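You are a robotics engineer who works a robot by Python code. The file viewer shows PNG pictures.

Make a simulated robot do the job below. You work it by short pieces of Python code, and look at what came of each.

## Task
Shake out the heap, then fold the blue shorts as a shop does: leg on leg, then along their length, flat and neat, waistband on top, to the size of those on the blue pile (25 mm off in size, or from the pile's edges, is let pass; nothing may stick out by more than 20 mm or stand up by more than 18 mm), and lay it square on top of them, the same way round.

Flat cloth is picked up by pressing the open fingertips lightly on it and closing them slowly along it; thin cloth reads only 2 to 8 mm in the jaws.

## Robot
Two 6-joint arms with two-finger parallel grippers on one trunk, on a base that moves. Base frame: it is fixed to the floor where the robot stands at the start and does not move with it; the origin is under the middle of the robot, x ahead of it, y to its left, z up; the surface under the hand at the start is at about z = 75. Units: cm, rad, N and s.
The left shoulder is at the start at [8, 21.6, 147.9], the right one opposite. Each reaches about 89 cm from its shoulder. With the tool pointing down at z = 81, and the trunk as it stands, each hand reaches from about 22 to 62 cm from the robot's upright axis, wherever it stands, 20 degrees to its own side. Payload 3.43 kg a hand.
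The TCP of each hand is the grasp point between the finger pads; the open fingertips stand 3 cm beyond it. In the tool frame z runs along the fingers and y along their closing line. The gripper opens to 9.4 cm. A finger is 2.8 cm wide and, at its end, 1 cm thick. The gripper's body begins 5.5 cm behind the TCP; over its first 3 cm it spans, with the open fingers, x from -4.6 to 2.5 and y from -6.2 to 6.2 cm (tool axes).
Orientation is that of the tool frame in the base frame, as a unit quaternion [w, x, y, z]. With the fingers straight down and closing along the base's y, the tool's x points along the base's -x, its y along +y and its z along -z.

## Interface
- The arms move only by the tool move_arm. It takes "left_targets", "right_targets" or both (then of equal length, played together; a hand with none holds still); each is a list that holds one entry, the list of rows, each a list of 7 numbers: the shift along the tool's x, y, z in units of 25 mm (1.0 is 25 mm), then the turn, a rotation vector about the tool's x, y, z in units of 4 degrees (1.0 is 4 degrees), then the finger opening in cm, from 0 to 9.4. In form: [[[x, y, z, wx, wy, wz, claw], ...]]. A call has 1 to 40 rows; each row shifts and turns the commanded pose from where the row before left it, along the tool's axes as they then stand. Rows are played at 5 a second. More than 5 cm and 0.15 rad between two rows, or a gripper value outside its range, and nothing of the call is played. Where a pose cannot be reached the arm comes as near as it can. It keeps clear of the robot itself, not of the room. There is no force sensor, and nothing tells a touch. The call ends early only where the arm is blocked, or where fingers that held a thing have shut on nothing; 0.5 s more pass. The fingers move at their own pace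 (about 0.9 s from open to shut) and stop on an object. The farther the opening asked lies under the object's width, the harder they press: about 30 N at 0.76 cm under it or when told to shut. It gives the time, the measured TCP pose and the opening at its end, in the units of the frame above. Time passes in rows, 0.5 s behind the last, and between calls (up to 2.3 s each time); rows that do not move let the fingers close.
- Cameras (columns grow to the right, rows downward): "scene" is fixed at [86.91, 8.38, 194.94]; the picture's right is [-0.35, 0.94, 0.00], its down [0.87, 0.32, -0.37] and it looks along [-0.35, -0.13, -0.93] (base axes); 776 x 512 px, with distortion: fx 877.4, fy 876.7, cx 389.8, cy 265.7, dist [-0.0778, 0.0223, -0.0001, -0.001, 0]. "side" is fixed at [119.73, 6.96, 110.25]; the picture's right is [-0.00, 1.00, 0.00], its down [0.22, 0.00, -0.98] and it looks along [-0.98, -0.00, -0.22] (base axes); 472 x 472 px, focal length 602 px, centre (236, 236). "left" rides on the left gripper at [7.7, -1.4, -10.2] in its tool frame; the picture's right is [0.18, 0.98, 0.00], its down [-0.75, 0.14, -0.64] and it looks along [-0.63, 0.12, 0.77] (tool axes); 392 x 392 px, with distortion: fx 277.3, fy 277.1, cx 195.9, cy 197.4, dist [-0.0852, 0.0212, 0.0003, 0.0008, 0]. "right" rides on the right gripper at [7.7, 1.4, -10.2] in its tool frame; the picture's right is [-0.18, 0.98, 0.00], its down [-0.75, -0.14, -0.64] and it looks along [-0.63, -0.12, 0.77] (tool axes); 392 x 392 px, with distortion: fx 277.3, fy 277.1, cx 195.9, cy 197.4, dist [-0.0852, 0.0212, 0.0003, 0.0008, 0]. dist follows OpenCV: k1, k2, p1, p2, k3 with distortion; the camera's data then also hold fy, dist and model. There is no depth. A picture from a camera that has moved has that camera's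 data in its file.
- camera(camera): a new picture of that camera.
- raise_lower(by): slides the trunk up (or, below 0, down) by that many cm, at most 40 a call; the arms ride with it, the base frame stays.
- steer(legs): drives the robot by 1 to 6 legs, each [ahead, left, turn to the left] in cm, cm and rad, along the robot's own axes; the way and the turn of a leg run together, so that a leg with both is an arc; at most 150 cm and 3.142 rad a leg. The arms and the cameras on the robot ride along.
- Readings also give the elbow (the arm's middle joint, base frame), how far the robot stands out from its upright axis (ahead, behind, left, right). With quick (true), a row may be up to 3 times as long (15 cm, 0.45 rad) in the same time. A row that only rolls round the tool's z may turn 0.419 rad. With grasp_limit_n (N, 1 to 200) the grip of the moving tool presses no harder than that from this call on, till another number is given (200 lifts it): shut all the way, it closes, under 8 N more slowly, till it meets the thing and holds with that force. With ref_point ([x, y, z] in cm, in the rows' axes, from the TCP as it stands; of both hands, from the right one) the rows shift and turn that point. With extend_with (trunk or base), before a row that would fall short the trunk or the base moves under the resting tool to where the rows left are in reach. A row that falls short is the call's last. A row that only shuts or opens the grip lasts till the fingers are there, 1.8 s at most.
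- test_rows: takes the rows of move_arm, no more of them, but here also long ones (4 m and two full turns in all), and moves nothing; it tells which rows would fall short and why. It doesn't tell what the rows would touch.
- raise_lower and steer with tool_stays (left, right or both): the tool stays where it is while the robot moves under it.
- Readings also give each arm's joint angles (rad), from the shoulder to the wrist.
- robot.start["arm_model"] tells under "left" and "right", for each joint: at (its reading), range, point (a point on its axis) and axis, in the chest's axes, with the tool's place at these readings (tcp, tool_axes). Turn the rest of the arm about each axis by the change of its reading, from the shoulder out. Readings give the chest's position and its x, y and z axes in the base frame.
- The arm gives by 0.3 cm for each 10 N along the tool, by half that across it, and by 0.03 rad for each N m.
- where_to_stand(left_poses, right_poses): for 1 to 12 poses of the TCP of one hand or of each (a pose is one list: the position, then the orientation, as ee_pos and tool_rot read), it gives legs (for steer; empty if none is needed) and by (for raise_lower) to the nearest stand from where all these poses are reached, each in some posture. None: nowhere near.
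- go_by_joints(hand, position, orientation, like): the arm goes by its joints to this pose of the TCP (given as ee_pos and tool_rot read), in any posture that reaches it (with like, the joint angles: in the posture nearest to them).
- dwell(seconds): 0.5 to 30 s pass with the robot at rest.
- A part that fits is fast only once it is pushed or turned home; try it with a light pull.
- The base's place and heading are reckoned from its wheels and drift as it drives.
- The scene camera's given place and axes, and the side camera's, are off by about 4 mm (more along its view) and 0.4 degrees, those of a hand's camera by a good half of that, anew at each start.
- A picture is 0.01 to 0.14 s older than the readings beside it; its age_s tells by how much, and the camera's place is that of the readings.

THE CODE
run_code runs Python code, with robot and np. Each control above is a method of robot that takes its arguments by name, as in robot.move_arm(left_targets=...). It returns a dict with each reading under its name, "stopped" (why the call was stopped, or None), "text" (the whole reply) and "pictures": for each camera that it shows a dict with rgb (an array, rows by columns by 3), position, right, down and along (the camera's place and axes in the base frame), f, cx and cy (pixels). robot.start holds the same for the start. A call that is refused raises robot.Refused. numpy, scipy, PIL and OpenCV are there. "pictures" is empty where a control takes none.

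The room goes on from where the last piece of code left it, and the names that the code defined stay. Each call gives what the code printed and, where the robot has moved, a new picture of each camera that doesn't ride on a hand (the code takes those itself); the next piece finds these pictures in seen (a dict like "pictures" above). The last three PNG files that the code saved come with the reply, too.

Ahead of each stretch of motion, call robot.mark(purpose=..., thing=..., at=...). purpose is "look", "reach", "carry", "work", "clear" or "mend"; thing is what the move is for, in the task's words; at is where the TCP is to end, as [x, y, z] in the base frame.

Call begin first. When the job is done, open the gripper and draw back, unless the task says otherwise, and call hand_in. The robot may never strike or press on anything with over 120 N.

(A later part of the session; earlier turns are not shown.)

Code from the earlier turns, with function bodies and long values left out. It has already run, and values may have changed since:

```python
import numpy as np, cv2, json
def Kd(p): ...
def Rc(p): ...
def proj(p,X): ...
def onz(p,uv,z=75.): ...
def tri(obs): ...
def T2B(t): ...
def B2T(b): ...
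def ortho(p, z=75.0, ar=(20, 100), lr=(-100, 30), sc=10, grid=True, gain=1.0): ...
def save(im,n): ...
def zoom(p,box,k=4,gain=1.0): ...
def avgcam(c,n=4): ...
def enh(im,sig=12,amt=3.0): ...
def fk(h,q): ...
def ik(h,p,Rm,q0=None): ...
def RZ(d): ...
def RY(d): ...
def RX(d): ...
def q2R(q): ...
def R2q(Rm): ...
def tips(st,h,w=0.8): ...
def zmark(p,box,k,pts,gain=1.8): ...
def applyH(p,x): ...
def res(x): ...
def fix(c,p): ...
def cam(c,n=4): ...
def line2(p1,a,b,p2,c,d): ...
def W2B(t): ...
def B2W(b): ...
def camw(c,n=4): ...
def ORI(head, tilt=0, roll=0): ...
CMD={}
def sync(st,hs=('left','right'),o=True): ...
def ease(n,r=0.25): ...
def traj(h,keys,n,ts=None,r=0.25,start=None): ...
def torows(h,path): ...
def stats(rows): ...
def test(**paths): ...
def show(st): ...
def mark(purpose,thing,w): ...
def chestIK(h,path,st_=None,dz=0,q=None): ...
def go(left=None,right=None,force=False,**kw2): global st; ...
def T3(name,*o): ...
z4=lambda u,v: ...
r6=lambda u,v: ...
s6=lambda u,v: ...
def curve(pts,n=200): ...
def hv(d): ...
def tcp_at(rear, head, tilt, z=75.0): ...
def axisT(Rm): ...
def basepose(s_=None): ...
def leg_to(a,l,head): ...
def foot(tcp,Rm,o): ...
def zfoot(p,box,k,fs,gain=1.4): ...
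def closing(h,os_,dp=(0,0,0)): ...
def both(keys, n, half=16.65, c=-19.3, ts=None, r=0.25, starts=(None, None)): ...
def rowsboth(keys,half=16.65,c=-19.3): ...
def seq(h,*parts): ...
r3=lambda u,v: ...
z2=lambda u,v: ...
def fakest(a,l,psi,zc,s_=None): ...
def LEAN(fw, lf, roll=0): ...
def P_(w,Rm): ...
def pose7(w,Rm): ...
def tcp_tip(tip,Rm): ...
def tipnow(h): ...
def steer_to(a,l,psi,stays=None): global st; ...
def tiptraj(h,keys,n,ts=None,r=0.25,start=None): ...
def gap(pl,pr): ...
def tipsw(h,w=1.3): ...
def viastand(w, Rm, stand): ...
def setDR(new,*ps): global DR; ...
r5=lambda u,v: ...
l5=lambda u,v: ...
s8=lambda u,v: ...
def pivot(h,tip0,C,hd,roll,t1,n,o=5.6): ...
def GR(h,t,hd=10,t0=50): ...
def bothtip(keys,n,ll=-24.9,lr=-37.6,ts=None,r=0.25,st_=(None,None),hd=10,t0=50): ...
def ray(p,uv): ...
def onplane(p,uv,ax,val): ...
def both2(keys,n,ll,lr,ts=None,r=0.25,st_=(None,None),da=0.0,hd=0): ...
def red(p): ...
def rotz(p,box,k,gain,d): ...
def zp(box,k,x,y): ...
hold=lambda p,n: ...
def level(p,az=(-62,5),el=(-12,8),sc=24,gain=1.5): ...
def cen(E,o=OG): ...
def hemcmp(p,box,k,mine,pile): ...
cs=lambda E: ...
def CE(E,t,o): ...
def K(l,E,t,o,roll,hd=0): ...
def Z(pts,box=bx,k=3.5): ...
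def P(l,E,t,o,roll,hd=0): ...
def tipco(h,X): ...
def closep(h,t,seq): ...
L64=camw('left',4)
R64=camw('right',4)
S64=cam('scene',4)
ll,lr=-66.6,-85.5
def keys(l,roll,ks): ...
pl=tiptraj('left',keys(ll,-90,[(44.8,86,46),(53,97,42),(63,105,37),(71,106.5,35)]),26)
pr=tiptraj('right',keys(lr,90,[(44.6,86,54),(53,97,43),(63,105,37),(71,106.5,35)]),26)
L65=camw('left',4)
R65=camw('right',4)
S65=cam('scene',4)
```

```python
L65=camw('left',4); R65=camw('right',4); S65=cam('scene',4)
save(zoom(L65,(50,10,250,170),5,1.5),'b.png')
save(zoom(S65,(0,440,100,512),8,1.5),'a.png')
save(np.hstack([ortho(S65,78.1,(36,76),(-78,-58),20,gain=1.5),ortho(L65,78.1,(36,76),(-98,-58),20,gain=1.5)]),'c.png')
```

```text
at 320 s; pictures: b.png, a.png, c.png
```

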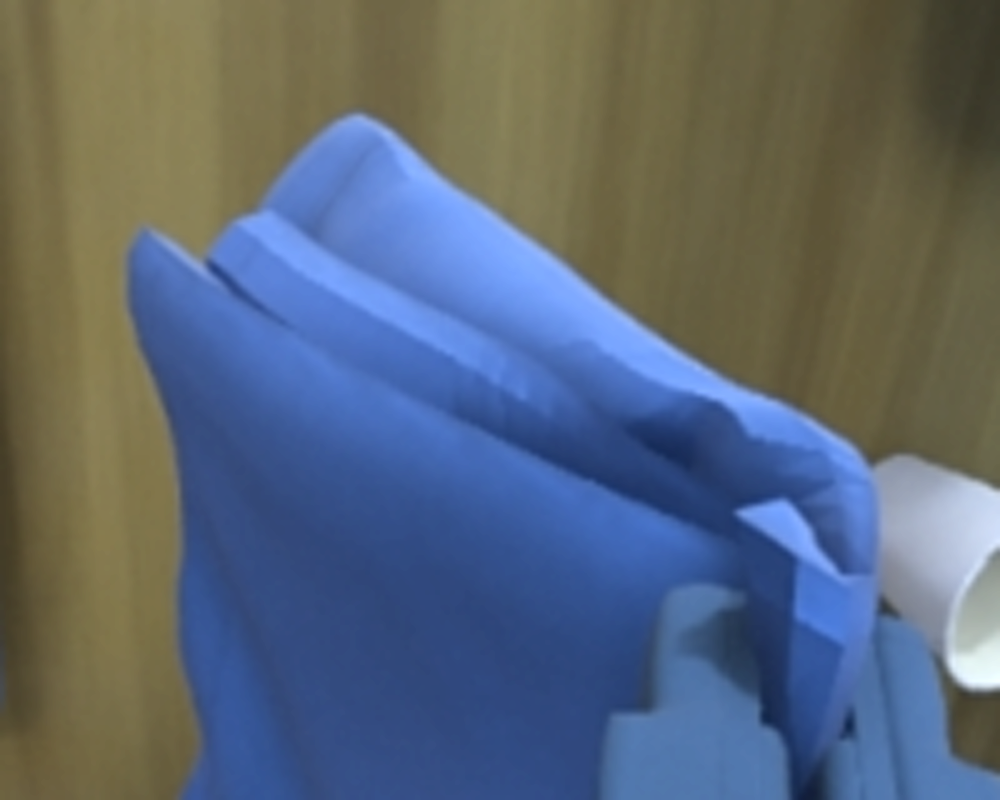

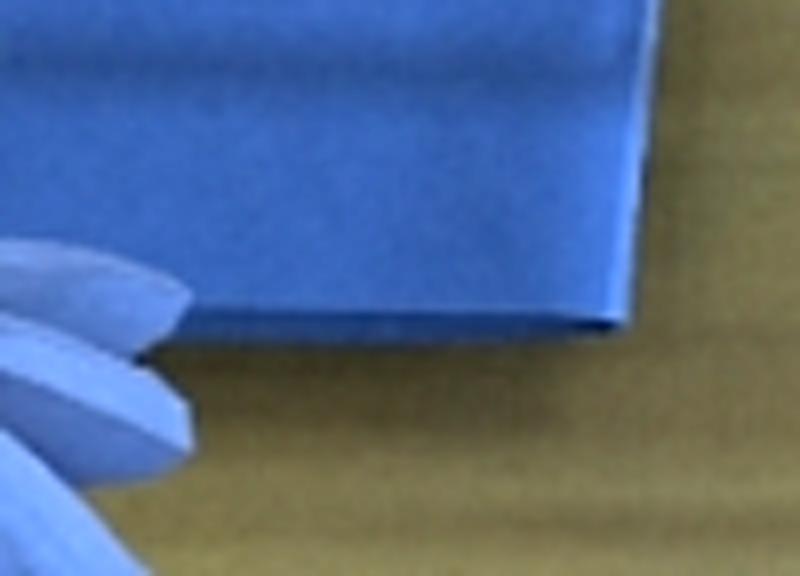

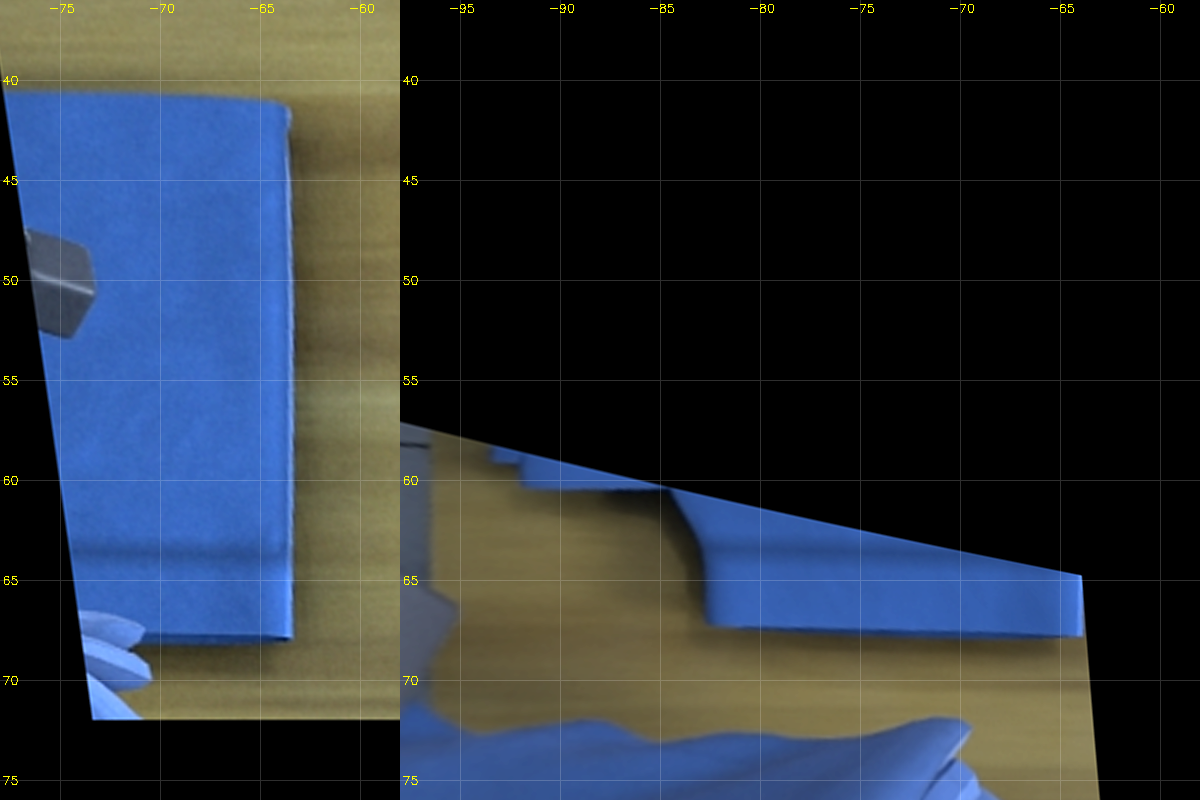

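```python
bL=(50,10,250,170); bS=(0,440,100,512)
T3('hem1',(S65,zp(bS,8,192,298)),(L65,zp(bL,5,147,230)))
T3('hem2',(S65,zp(bS,8,193,450)),(L65,zp(bL,5,245,218)))
for z in (81,82,83): print('band',z,onplane(L65,[zp(bL,5,355,115)],2,z))
for a in (70.3,71,71.7): print('fold corner',onplane(L65,[zp(bL,5,785,500),zp(bL,5,737,512)],0,a))
print(B2T(S65['position']),B2T(L65['position']))
save(zoom(R65,(120,0,392,230),3.5,1.5),'c.png')
```

```text
hem1 [ 69.17 -66.09  89.8 ] [0.08, 0.08]
hem2 [ 71.27 -66.18  88.8 ] [0.07, 0.07]
band 81 [[ 76.71 -66.01  81.  ]]
band 82 [[ 76.29 -65.8   82.  ]]
band 83 [[ 75.87 -65.6   83.  ]]
fold corner [[ 70.3  -63.81 106.64]
 [ 70.3  -64.25 105.97]]
fold corner [[ 71.   -64.24 105.84]
 [ 71.   -64.71 105.12]]
fold corner [[ 71.7  -64.66 105.05]
 [ 71.7  -65.17 104.27]]
[ 84.14 -23.32 194.94] [ 61.89 -58.71 116.21]
at 320 s; pictures: c.png
```

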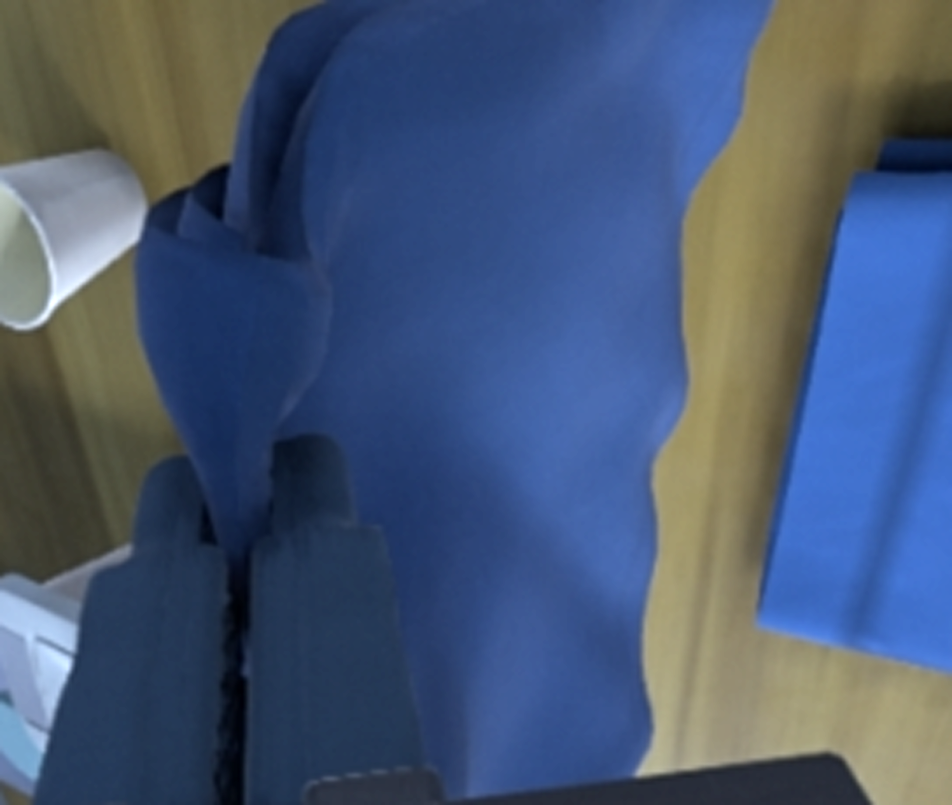

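```python
ll,lr=-66.45,-85.5
pl,pr=both2([(73.3,105.0,37,0),(74.5,102,40,0),(72.5,99,42,0),(67.5,95.8,45,0),(58,92.2,48,0),(52,90.0,51,0)],ll=ll,lr=lr,n=26)
test(left=pl,right=pr)
for a_ in pl: print(B2W(a_[0]+3*a_[1][:,2]))
mark('carry','the folded blue shorts onto the blue pile',[49.7,-66.45,91.9])
go(left=pl,right=pr)
L66=camw('left',4); R66=camw('right',4); S66=cam('scene',4)
save(zoom(L66,(0,0,392,392),2.5,1.5),'b.png')
save(zoom(R66,(0,0,392,392),2.5,1.5),'c.png')
save(ortho(S66,79,(30,76),(-85,-55),20,gain=1.4),'a.png')
```

```text
left_targets 26 (np.float64(1.66), np.float64(0.022))
right_targets 26 (np.float64(1.66), np.float64(0.022))
every row is in reach
[ 71.48 -66.56 106.31]
[ 72.1  -66.51 106.  ]
[ 72.78 -66.47 105.53]
[ 73.39 -66.45 104.88]
[ 73.99 -66.45 103.85]
[ 74.45 -66.45 102.51]
[ 74.28 -66.45 101.15]
[ 73.32 -66.45  99.84]
[ 72.24 -66.45  98.75]
[ 71.08 -66.45  97.82]
[ 69.77 -66.45  96.99]
[ 68.39 -66.45  96.25]
[ 67.04 -66.45  95.58]
[ 65.66 -66.45  94.97]
[ 64.26 -66.45  94.41]
[ 62.82 -66.45  93.89]
[ 61.38 -66.45  93.39]
[ 59.93 -66.45  92.89]
[ 58.5  -66.45  92.38]
[ 57.09 -66.45  91.86]
[ 55.83 -66.45  91.4 ]
[ 54.74 -66.45  91.  ]
[ 53.81 -66.45  90.66]
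[ 53.04 -66.45  90.38]
[ 52.44 -66.45  90.16]
[ 52.   -66.45  90.  ]
left W [ 49.71 -66.4   91.81] err [ 0.04  0.05 -0.08] rot err 0.6 open 0.76 q [-0.356, 0.154, 0.0, 1.854, -0.293, -1.169, -1.222]
right W [ 49.63 -85.29  91.73] err [-0.04  0.21 -0.16] rot err 0.4 open 0.8 q [-0.272, 0.122, 0.0, 1.89, -0.229, -1.148, -1.309]
clock 326.1 chest [-11.24 -73.85 129.96] stopped None
["left joints allow a turn about the tool's z of: [1.745, -4.189]", "right joints allow a turn about the tool's z of: [4.189, -1.571]"]
at 326 s; pictures: scene, side, b.png, c.png, a.png
```

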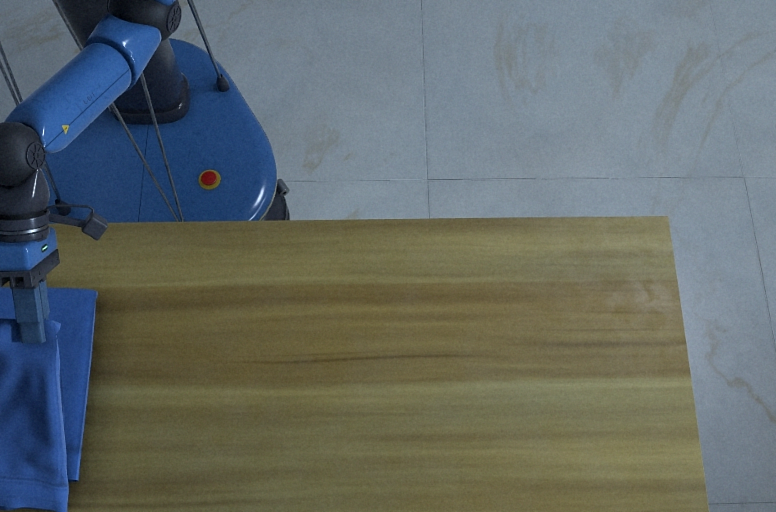

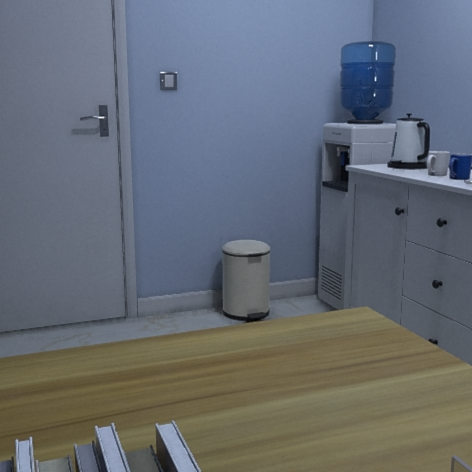

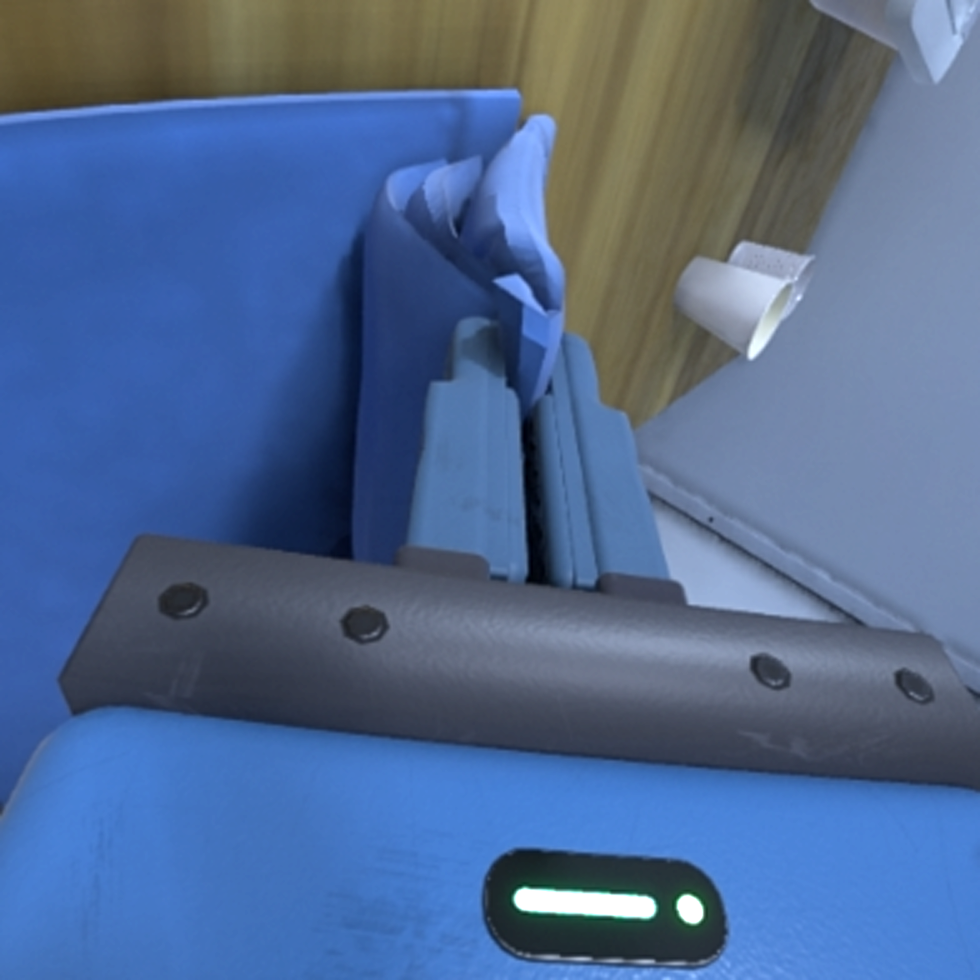

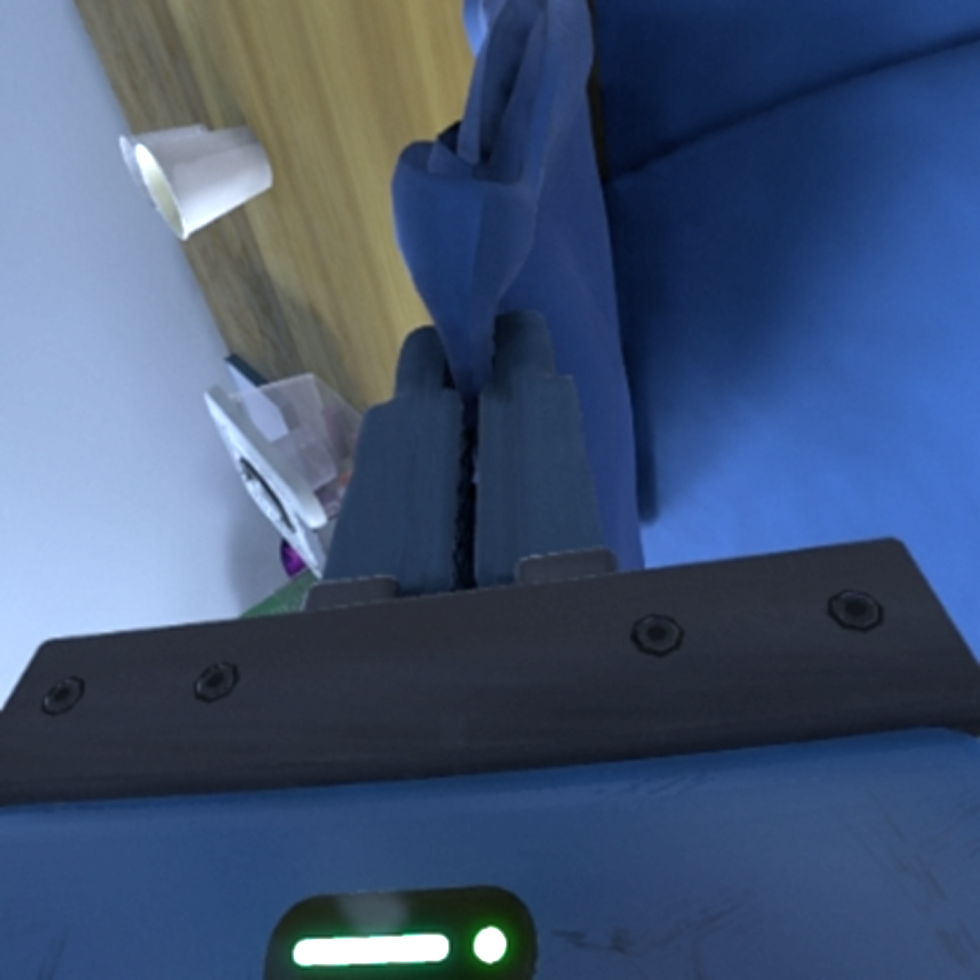

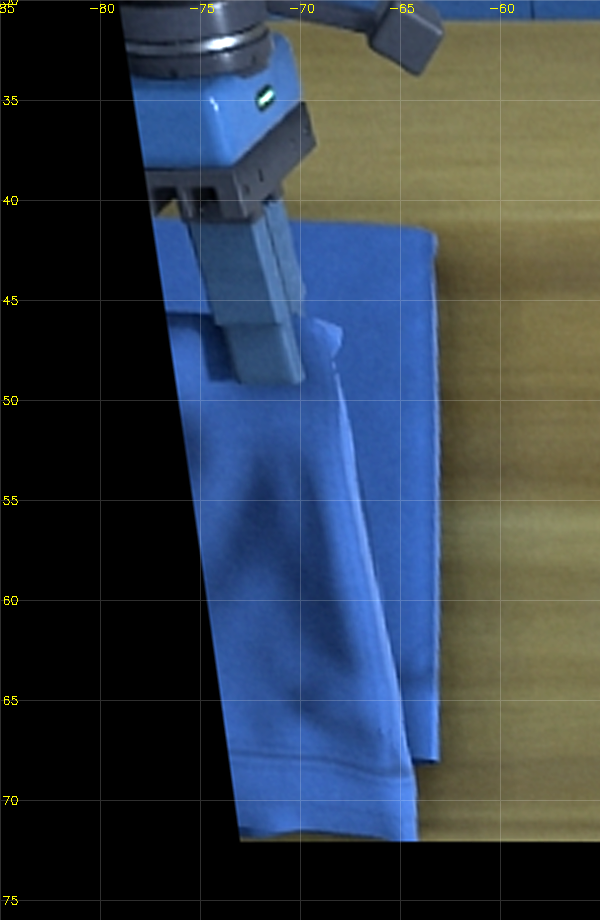

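```python
for z in(77.5,78.5,79.5): print(onplane(L66,[(548/2.5,117/2.5)],2,z))
print(onplane(L66,[(443/2.5,160/2.5),(480/2.5,157/2.5),(392/2.5,175/2.5)],2,78.6))
print(onplane(R66,[(470/2.5,30/2.5),(590/2.5,20/2.5)],2,78.6))
pl,pr=both2([(48.5,86.9,54,0),(45.6,83.2,56.5,0)],ll=ll,lr=lr,n=9)
test(left=pl,right=pr)
go(left=pl,right=pr)
L67=camw('left',4); R67=camw('right',4); S67=cam('scene',4)
save(zoom(L67,(0,0,392,392),2.5,1.5),'b.png')
save(zoom(R67,(0,0,392,392),2.5,1.5),'c.png')
save(ortho(S67,79.5,(30,76),(-85,-55),20,gain=1.4),'a.png')
```

```text
[[ 70.17 -65.01  77.5 ]]
[[ 68.64 -64.68  78.5 ]]
[[ 67.11 -64.34  79.5 ]]
[[ 61.93 -65.95  78.6 ]
 [ 64.18 -66.02  78.6 ]
 [ 59.25 -66.24  78.6 ]]
[[ 65.18 -90.33  78.6 ]
 [ 58.89 -90.35  78.6 ]]
left_targets 9 (np.float64(1.32), np.float64(0.014))
right_targets 9 (np.float64(1.32), np.float64(0.014))
every row is in reach
left W [ 43.15 -66.4   84.85] err [ 0.05  0.05 -0.01] rot err 0.4 open 0.72 q [-0.443, -0.086, 0.0, 1.857, -0.475, -0.892, -0.995]
right W [ 43.08 -85.42  84.71] err [-0.02  0.08 -0.15] rot err 0.5 open 0.8 q [-0.332, -0.127, 0.0, 1.892, -0.368, -0.838, -1.141]
clock 328.3 chest [-11.25 -73.85 129.96] stopped None
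["left joints allow a turn about the tool's z of: [1.92, -4.014]", "right joints allow a turn about the tool's z of: [4.014, -1.745]"]
at 328 s; pictures: scene, side, b.png, c.png, a.png
```

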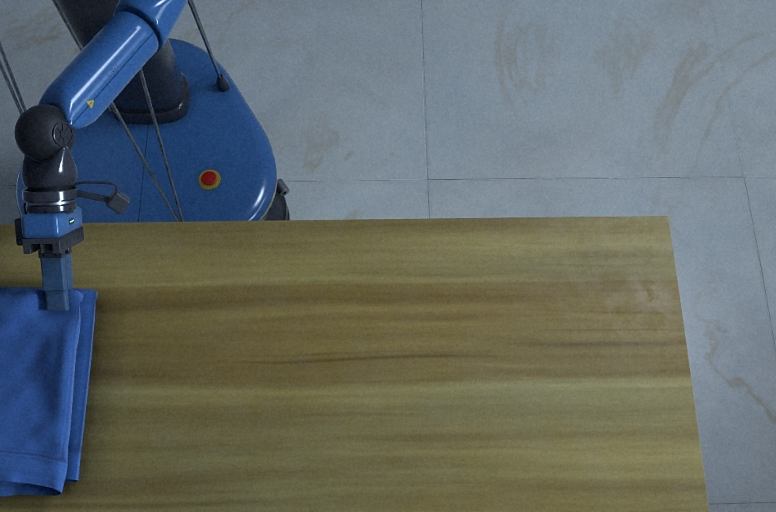

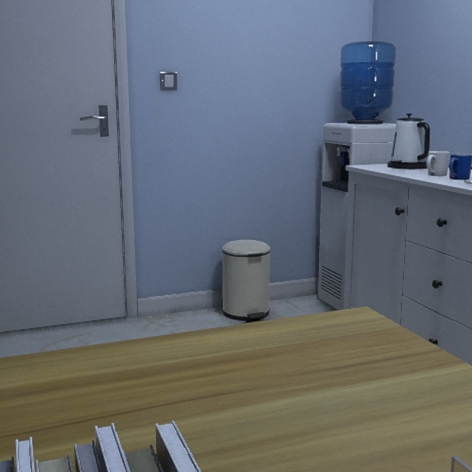

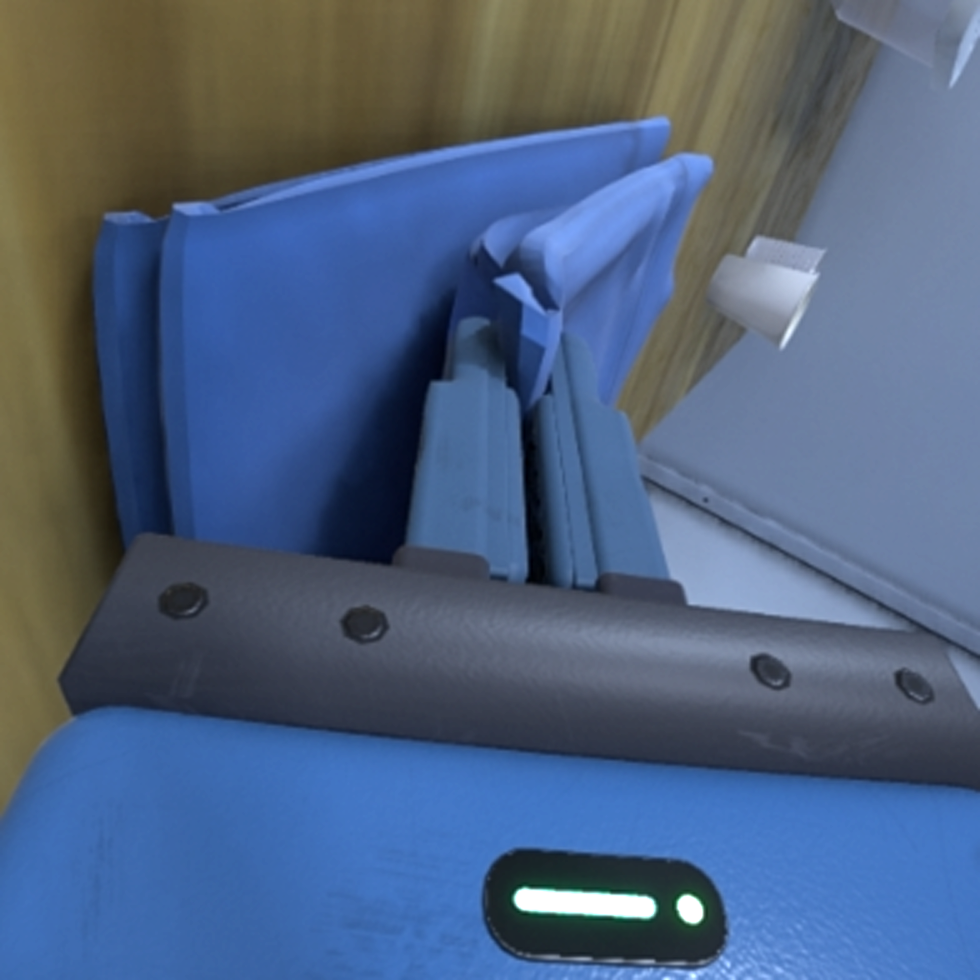

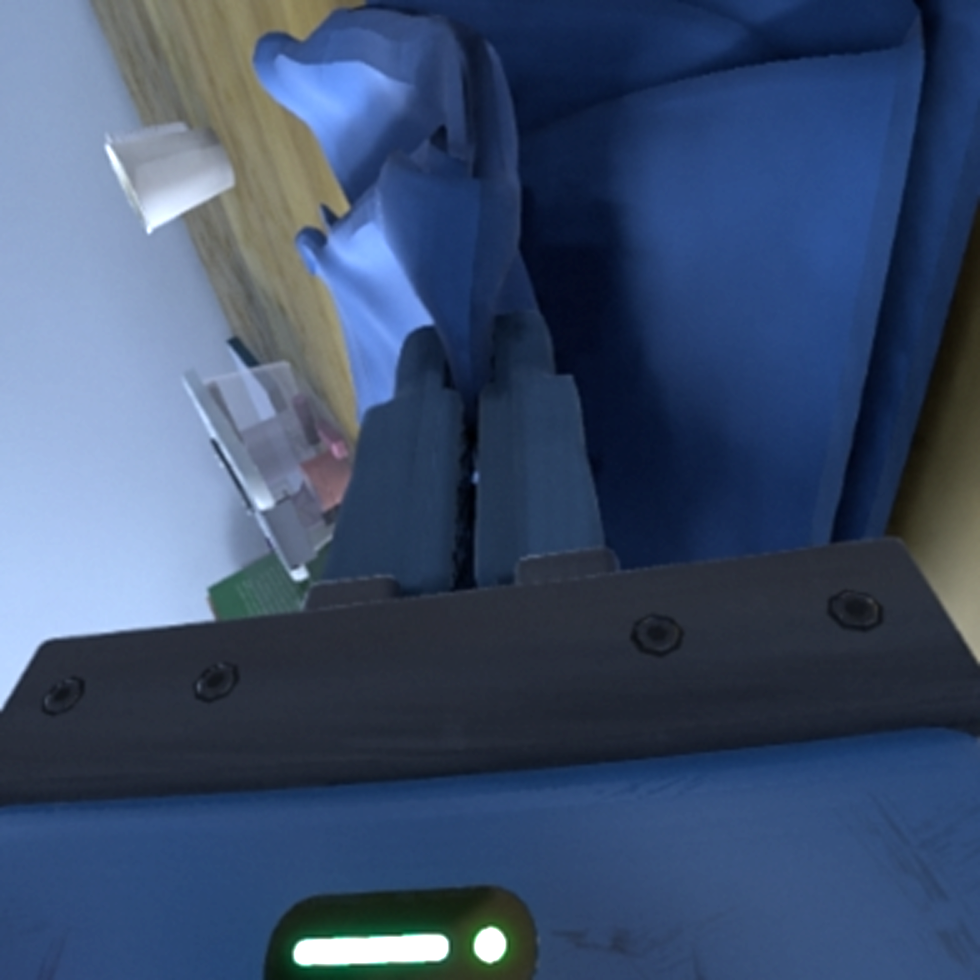

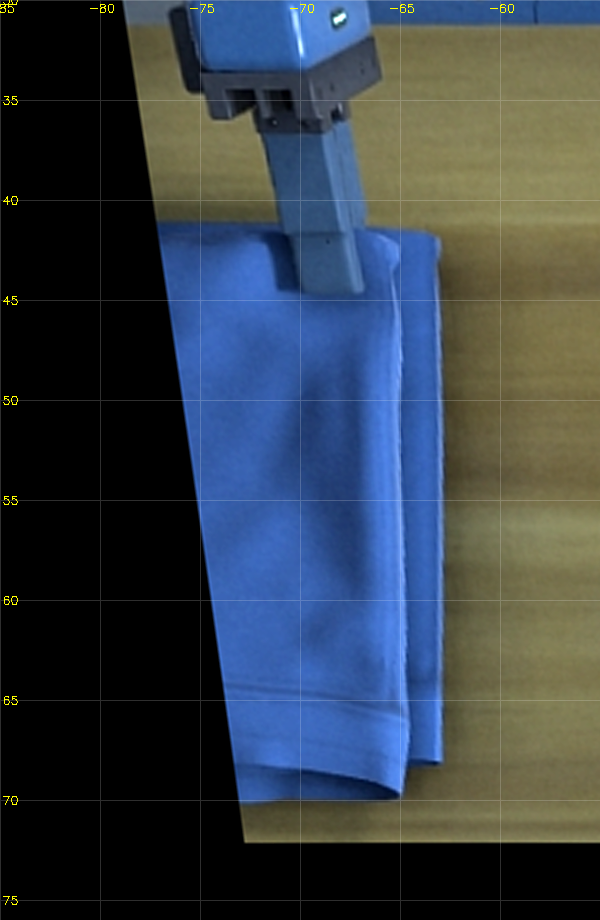

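```python
save(zoom(R67,(80,0,230,130),7,1.6),'c.png')
for z in(78.6,79.2,79.8,80.4):
    print(z,onplane(R67,[(258/2.5,42/2.5),(305/2.5,45/2.5),(300/2.5,240/2.5),(325/2.5,207/2.5)],2,z))
for l in(-92.5,-93.5): print(l,onplane(R67,[(335/2.5,12/2.5),(400/2.5,8/2.5),(460/2.5,22/2.5)],1,l))
print(B2T(R67['position']))
Sx=proj(S67,T2B(np.array([[69.7,-64.95,79.5]])))
T3('band',(S67,Sx[0]),(L67,(708/2.5,160/2.5)))
save(ortho(R67,79,(36,76),(-101,-76),20,gain=1.6),'b.png')
```

```text
78.6 [[ 68.21 -91.35  78.6 ]
 [ 62.55 -91.13  78.6 ]
 [ 72.17 -81.64  78.6 ]
 [ 66.08 -84.44  78.6 ]]
79.2 [[ 66.2  -91.45  79.2 ]
 [ 60.88 -91.24  79.2 ]
 [ 69.93 -82.3   79.2 ]
 [ 64.2  -84.93  79.2 ]]
79.8 [[ 64.2  -91.54  79.8 ]
 [ 59.21 -91.35  79.8 ]
 [ 67.7  -82.96  79.8 ]
 [ 62.32 -85.43  79.8 ]]
80.4 [[ 62.2  -91.64  80.4 ]
 [ 57.53 -91.46  80.4 ]
 [ 65.47 -83.63  80.4 ]
 [ 60.44 -85.93  80.4 ]]
-92.5 [[ 46.98 -92.5   83.5 ]
 [ 43.39 -92.5   84.07]
 [ 39.54 -92.5   85.5 ]]
-93.5 [[ 20.64 -93.5   94.31]
 [ 24.21 -93.5   93.74]
 [ 28.05 -93.5   92.31]]
[ 33.79 -93.    88.91]
band [ 69.65 -65.19  79.14] [0.1, 0.1]
at 328 s; pictures: c.png, b.png
```

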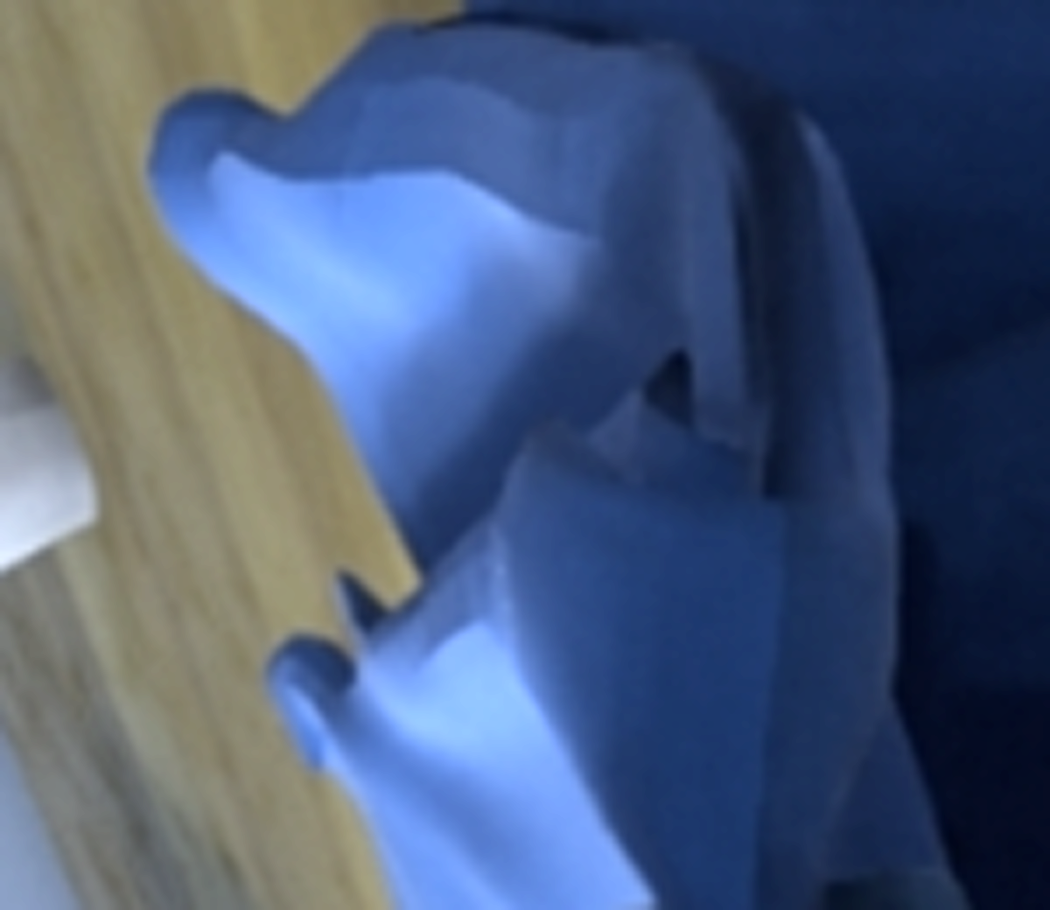

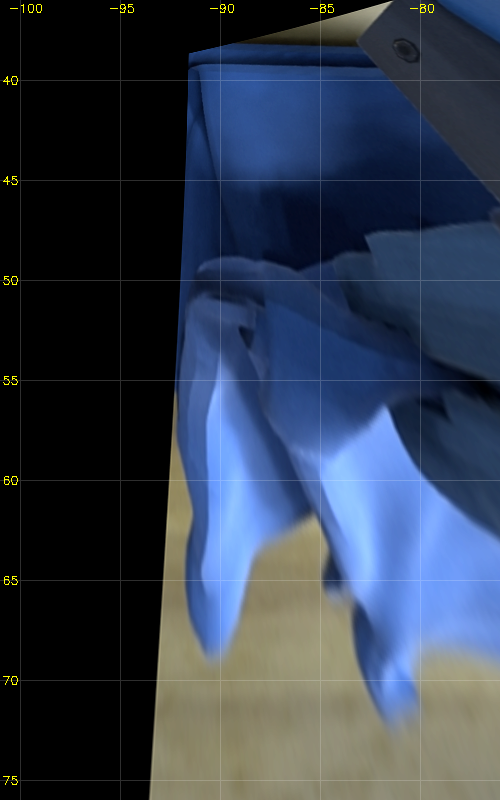

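```python
pl=tiptraj('left',keys(-66.6,-90,[(44.5,81.3,57.5)])+keys(-66.7,-90,[(43.55,79.55,58)]),8)
pr=tiptraj('right',keys(-85.7,90,[(44.35,81.4,57.5)])+keys(-85.8,90,[(43.25,79.7,58)]),8)
test(left=pl,right=pr)
go(left=pl,right=pr)
L68=camw('left',4); R68=camw('right',4); S68=cam('scene',4)
save(zoom(L68,(0,0,392,260),2.8,1.5),'b.png')
save(zoom(R68,(0,0,392,260),2.8,1.5),'c.png')
save(ortho(S68,79.5,(30,76),(-85,-55),20,gain=1.4),'a.png')
```

```text
left_targets 8 (np.float64(0.66), np.float64(0.005))
right_targets 8 (np.float64(0.67), np.float64(0.005))
every row is in reach
left W [ 41.01 -66.6   81.21] err [0.01 0.1  0.07] rot err 0.3 open 0.76 q [-0.483, -0.145, 0.0, 1.785, -0.595, -0.777, -0.845]
right W [ 40.71 -85.67  81.13] err [ 0.    0.13 -0.16] rot err 0.4 open 0.8 q [-0.353, -0.201, 0.0, 1.831, -0.466, -0.696, -1.019]
clock 330.3 chest [-11.27 -73.84 129.96] stopped None
["left joints allow a turn about the tool's z of: [2.094, -3.84]", "right joints allow a turn about the tool's z of: [4.014, -1.92]"]
at 330 s; pictures: scene, side, b.png, c.png, a.png
```

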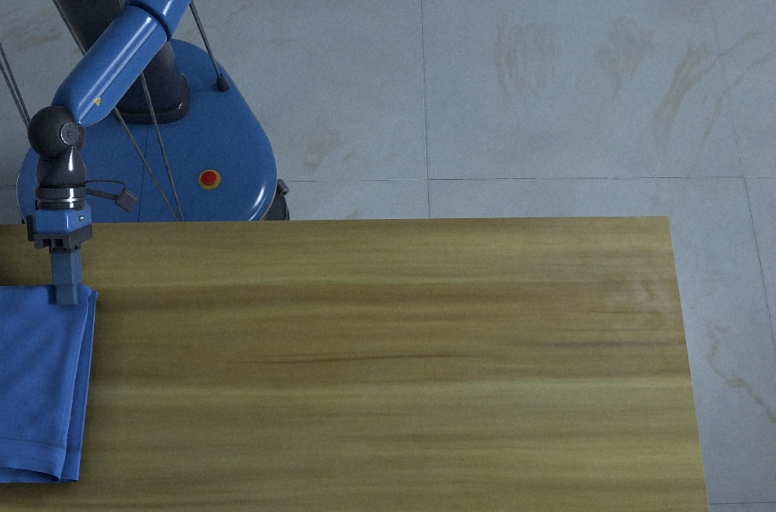

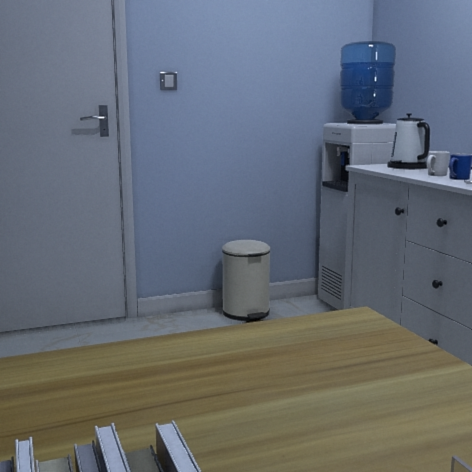

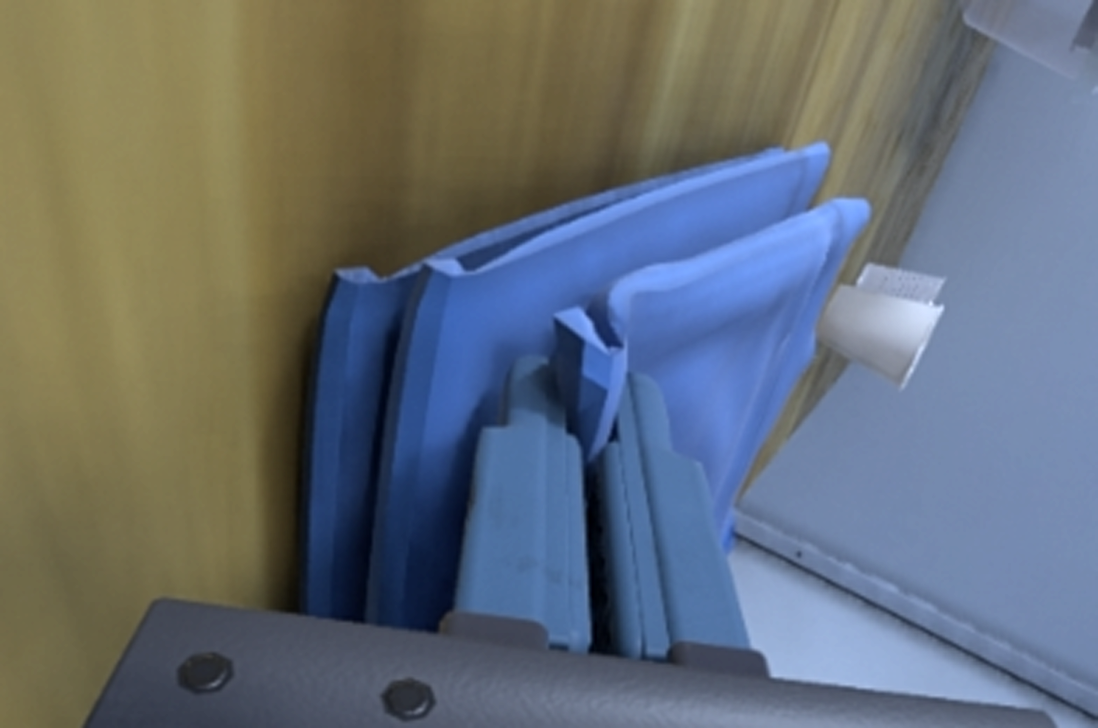

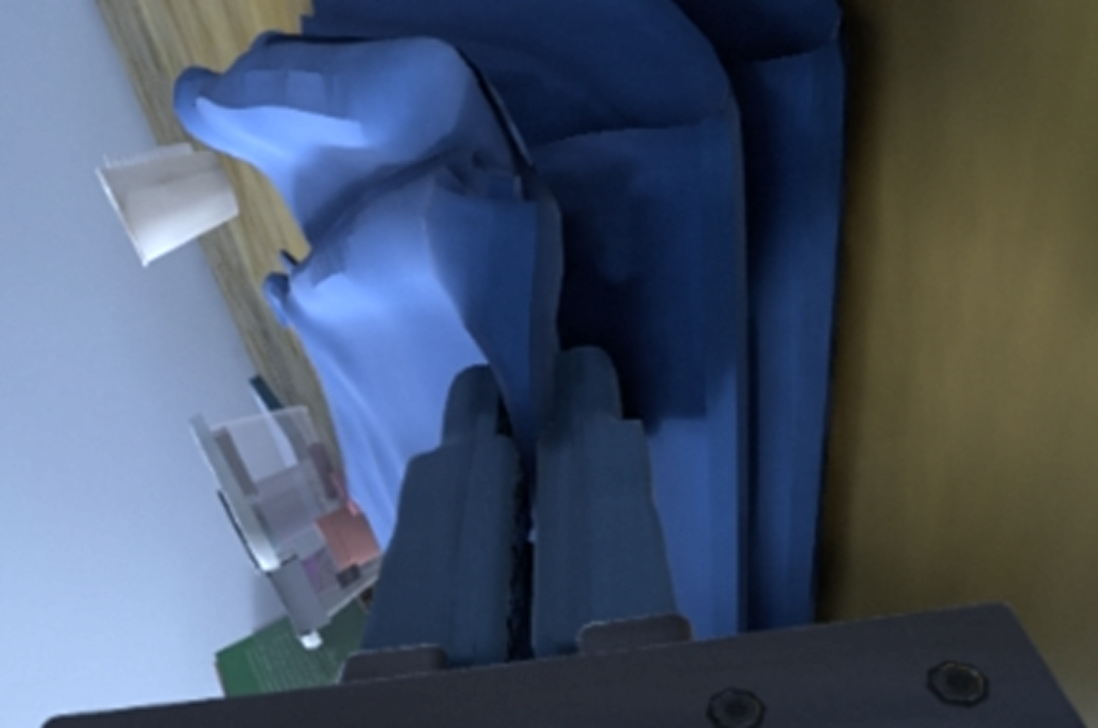

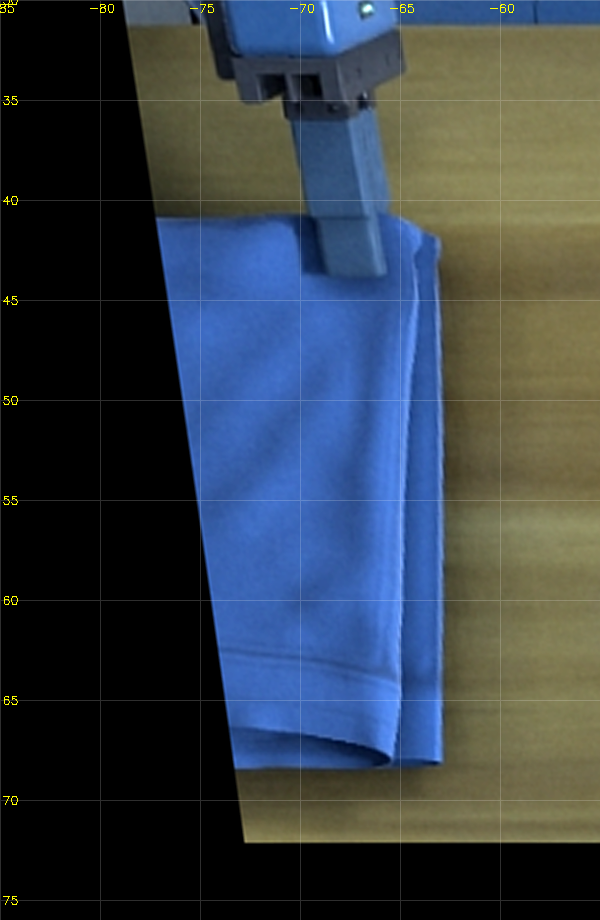

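```python
print(onplane(R68,[(270/2.8,33/2.8),(305/2.8,15/2.8),(430/2.8,38/2.8)],2,78.7))
ol=closep('left',58,[(-0.35,1.6),(-0.85,2.6),(-1.35,3.6),(-1.6,4.0)])
orr=closep('right',58,[(-0.35,1.6),(-0.85,2.6),(-1.35,3.6),(-1.6,4.0)])
pl=ol+tiptraj('left',[([39.3,-66.7,81.0],ORI(0,60,-90),4.0),([33,-66,81.2],ORI(-8,86,-90),6)],17,start=ol[-1],ts=[0.42,1.0])
pr=orr+tiptraj('right',[([39.0,-85.8,81.2],ORI(0,58,90),4.0),([39.6,-87.3,86.0],ORI(0,46,90),4.3),([47,-90.5,90],ORI(0,24,90),4.5)],17,start=orr[-1],ts=[0.42,0.68,1.0])
for a_,b_ in zip(pl,pr):
    out=[]
    for p,Rm,o in(a_,b_):
        t=B2W(p+3*Rm[:,2]); d=B2T(Rm[:,2]); n=np.array([-d[2],0,d[0]]); out+= [t-n*o/2,t-n*(o/2+1)]
    print(*out)
test(left=pl,right=pr)
```

```text
[[ 56.58 -92.47  78.7 ]
 [ 52.81 -92.75  78.7 ]
 [ 45.88 -92.12  78.7 ]]
[ 43.31 -66.7   79.17] [ 42.78 -66.7   78.32] [ 43.01 -85.8   79.32] [ 42.48 -85.8   78.47]
[ 43.31 -66.7   79.17] [ 42.78 -66.7   78.32] [ 43.01 -85.8   79.32] [ 42.48 -85.8   78.47]
[ 43.31 -66.7   79.17] [ 42.78 -66.7   78.32] [ 43.01 -85.8   79.32] [ 42.48 -85.8   78.47]
[ 43.34 -66.7   79.21] [ 42.81 -66.7   78.36] [ 43.04 -85.8   79.36] [ 42.51 -85.8   78.51]
[ 43.03 -66.7   79.21] [ 42.5  -66.7   78.36] [ 42.53 -85.8   79.36] [ 42.   -85.8   78.51]
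[ 42.57 -66.7   79.22] [ 42.04 -66.7   78.37] [ 41.79 -85.8   79.36] [ 41.26 -85.8   78.52]
[ 41.95 -66.7   79.22] [ 41.43 -66.7   78.37] [ 40.88 -85.8   79.37] [ 40.35 -85.8   78.52]
[ 41.18 -66.7   79.23] [ 40.66 -66.7   78.37] [ 39.87 -85.8   79.38] [ 39.34 -85.8   78.54]
[ 40.32 -66.7   79.24] [ 39.8  -66.7   78.38] [ 38.94 -85.8   79.41] [ 38.41 -85.8   78.56]
[ 39.46 -66.7   79.25] [ 38.95 -66.7   78.39] [ 38.29 -85.8   79.44] [ 37.76 -85.8   78.59]
[ 38.62 -66.7   79.26] [ 38.12 -66.7   78.4 ] [ 37.97 -85.8   79.48] [ 37.44 -85.8   78.64]
[ 37.82 -66.69  79.18] [ 37.35 -66.69  78.3 ] [ 37.89 -85.87  79.82] [ 37.33 -85.87  78.99]
[ 37.05 -66.66  79.04] [ 36.63 -66.66  78.13] [ 37.88 -86.22  81.18] [ 37.27 -86.22  80.38]
[ 36.31 -66.6   78.89] [ 35.94 -66.6   77.97] [ 37.96 -86.75  82.97] [ 37.31 -86.75  82.21]
[ 35.6  -66.53  78.76] [ 35.28 -66.53  77.81] [ 38.11 -87.31  84.47] [ 37.41 -87.31  83.76]
[ 34.91 -66.43  78.63] [ 34.65 -66.43  77.66] [ 38.68 -87.89  85.65] [ 37.92 -87.89  84.99]
[ 34.26 -66.31  78.5 ] [ 34.05 -66.31  77.53] [ 39.95 -88.55  86.76] [ 39.14 -88.55  86.17]
[ 33.71 -66.21  78.4 ] [ 33.55 -66.21  77.42] [ 41.51 -89.2   87.66] [ 40.66 -89.2   87.14]
[ 33.29 -66.12  78.32] [ 33.17 -66.12  77.34] [ 42.97 -89.76  88.33] [ 42.08 -89.76  87.86]
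[ 32.99 -66.05  78.27] [ 32.9  -66.05  77.28] [ 44.14 -90.2   88.8 ] [ 43.24 -90.2   88.36]
[ 32.79 -66.    78.24] [ 32.72 -66.    77.25] [ 44.94 -90.5   89.08] [ 44.03 -90.5   88.68]
left_targets 21 (np.float64(0.91), np.float64(0.059))
right_targets 21 (np.float64(2.16), np.float64(0.087))
every row is in reach
at 330 s; pictures: scene, side
```

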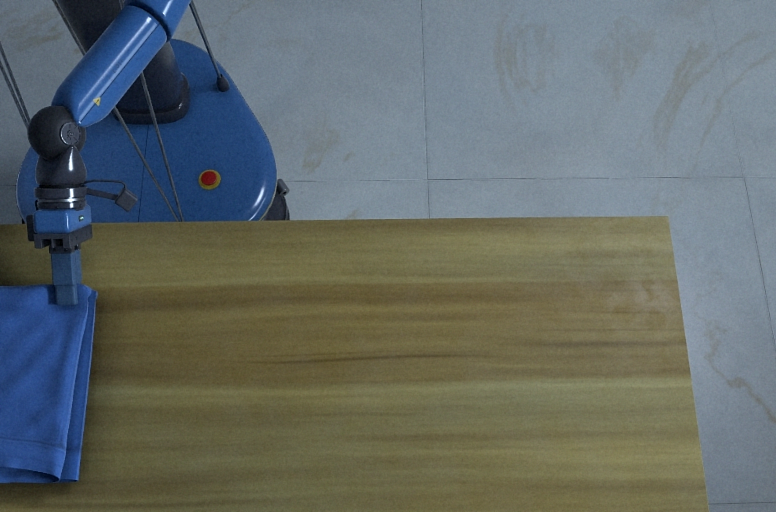

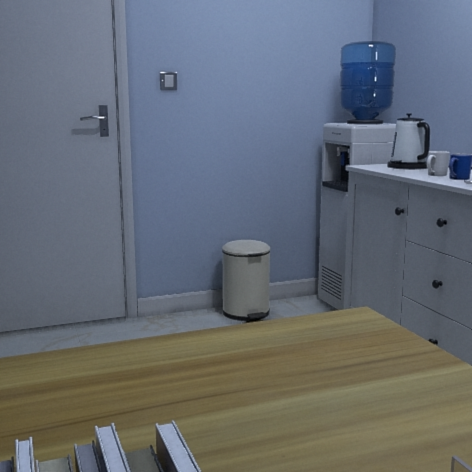

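```python
mark('clear','the blue shorts laid on the pile',[30,-65.6,81.4])
go(left=pl,right=pr)
L69=camw('left',4); R69=camw('right',4); S69=cam('scene',4)
save(level(L69,(-58,-8),(-10,8),24),'b.png')
save(zoom(R69,(0,0,392,260),2.8,1.5),'c.png')
save(np.hstack([ortho(R69,79,(32,72),(-100,-76),20,gain=1.5),ortho(S69,79.5,(32,72),(-80,-58),20,gain=1.4)]),'a.png')
print(B2T(L69['position']),B2T(R69['position']))
```

```text
left W [ 30.07 -65.47  81.39] err [ 0.03  0.11 -0.02] rot err 0.3 open 5.81 q [-0.661, -0.456, 0.0, 1.724, -1.943, -0.564, 0.475]
right W [ 45.68 -90.39  92.69] err [-0.1   0.11 -0.05] rot err 0.4 open 4.33 q [-0.127, 0.265, 0.0, 1.927, -0.052, -1.778, -1.473]
clock 335.5 chest [-11.28 -73.85 129.96] stopped None
["left joints allow a turn about the tool's z of: [3.491, -2.443]", "right joints allow a turn about the tool's z of: [4.363, -1.396]"]
[ 20.78 -56.3   80.12] [ 40.1  -97.91 101.26]
at 336 s; pictures: scene, side, b.png, c.png, a.png
```

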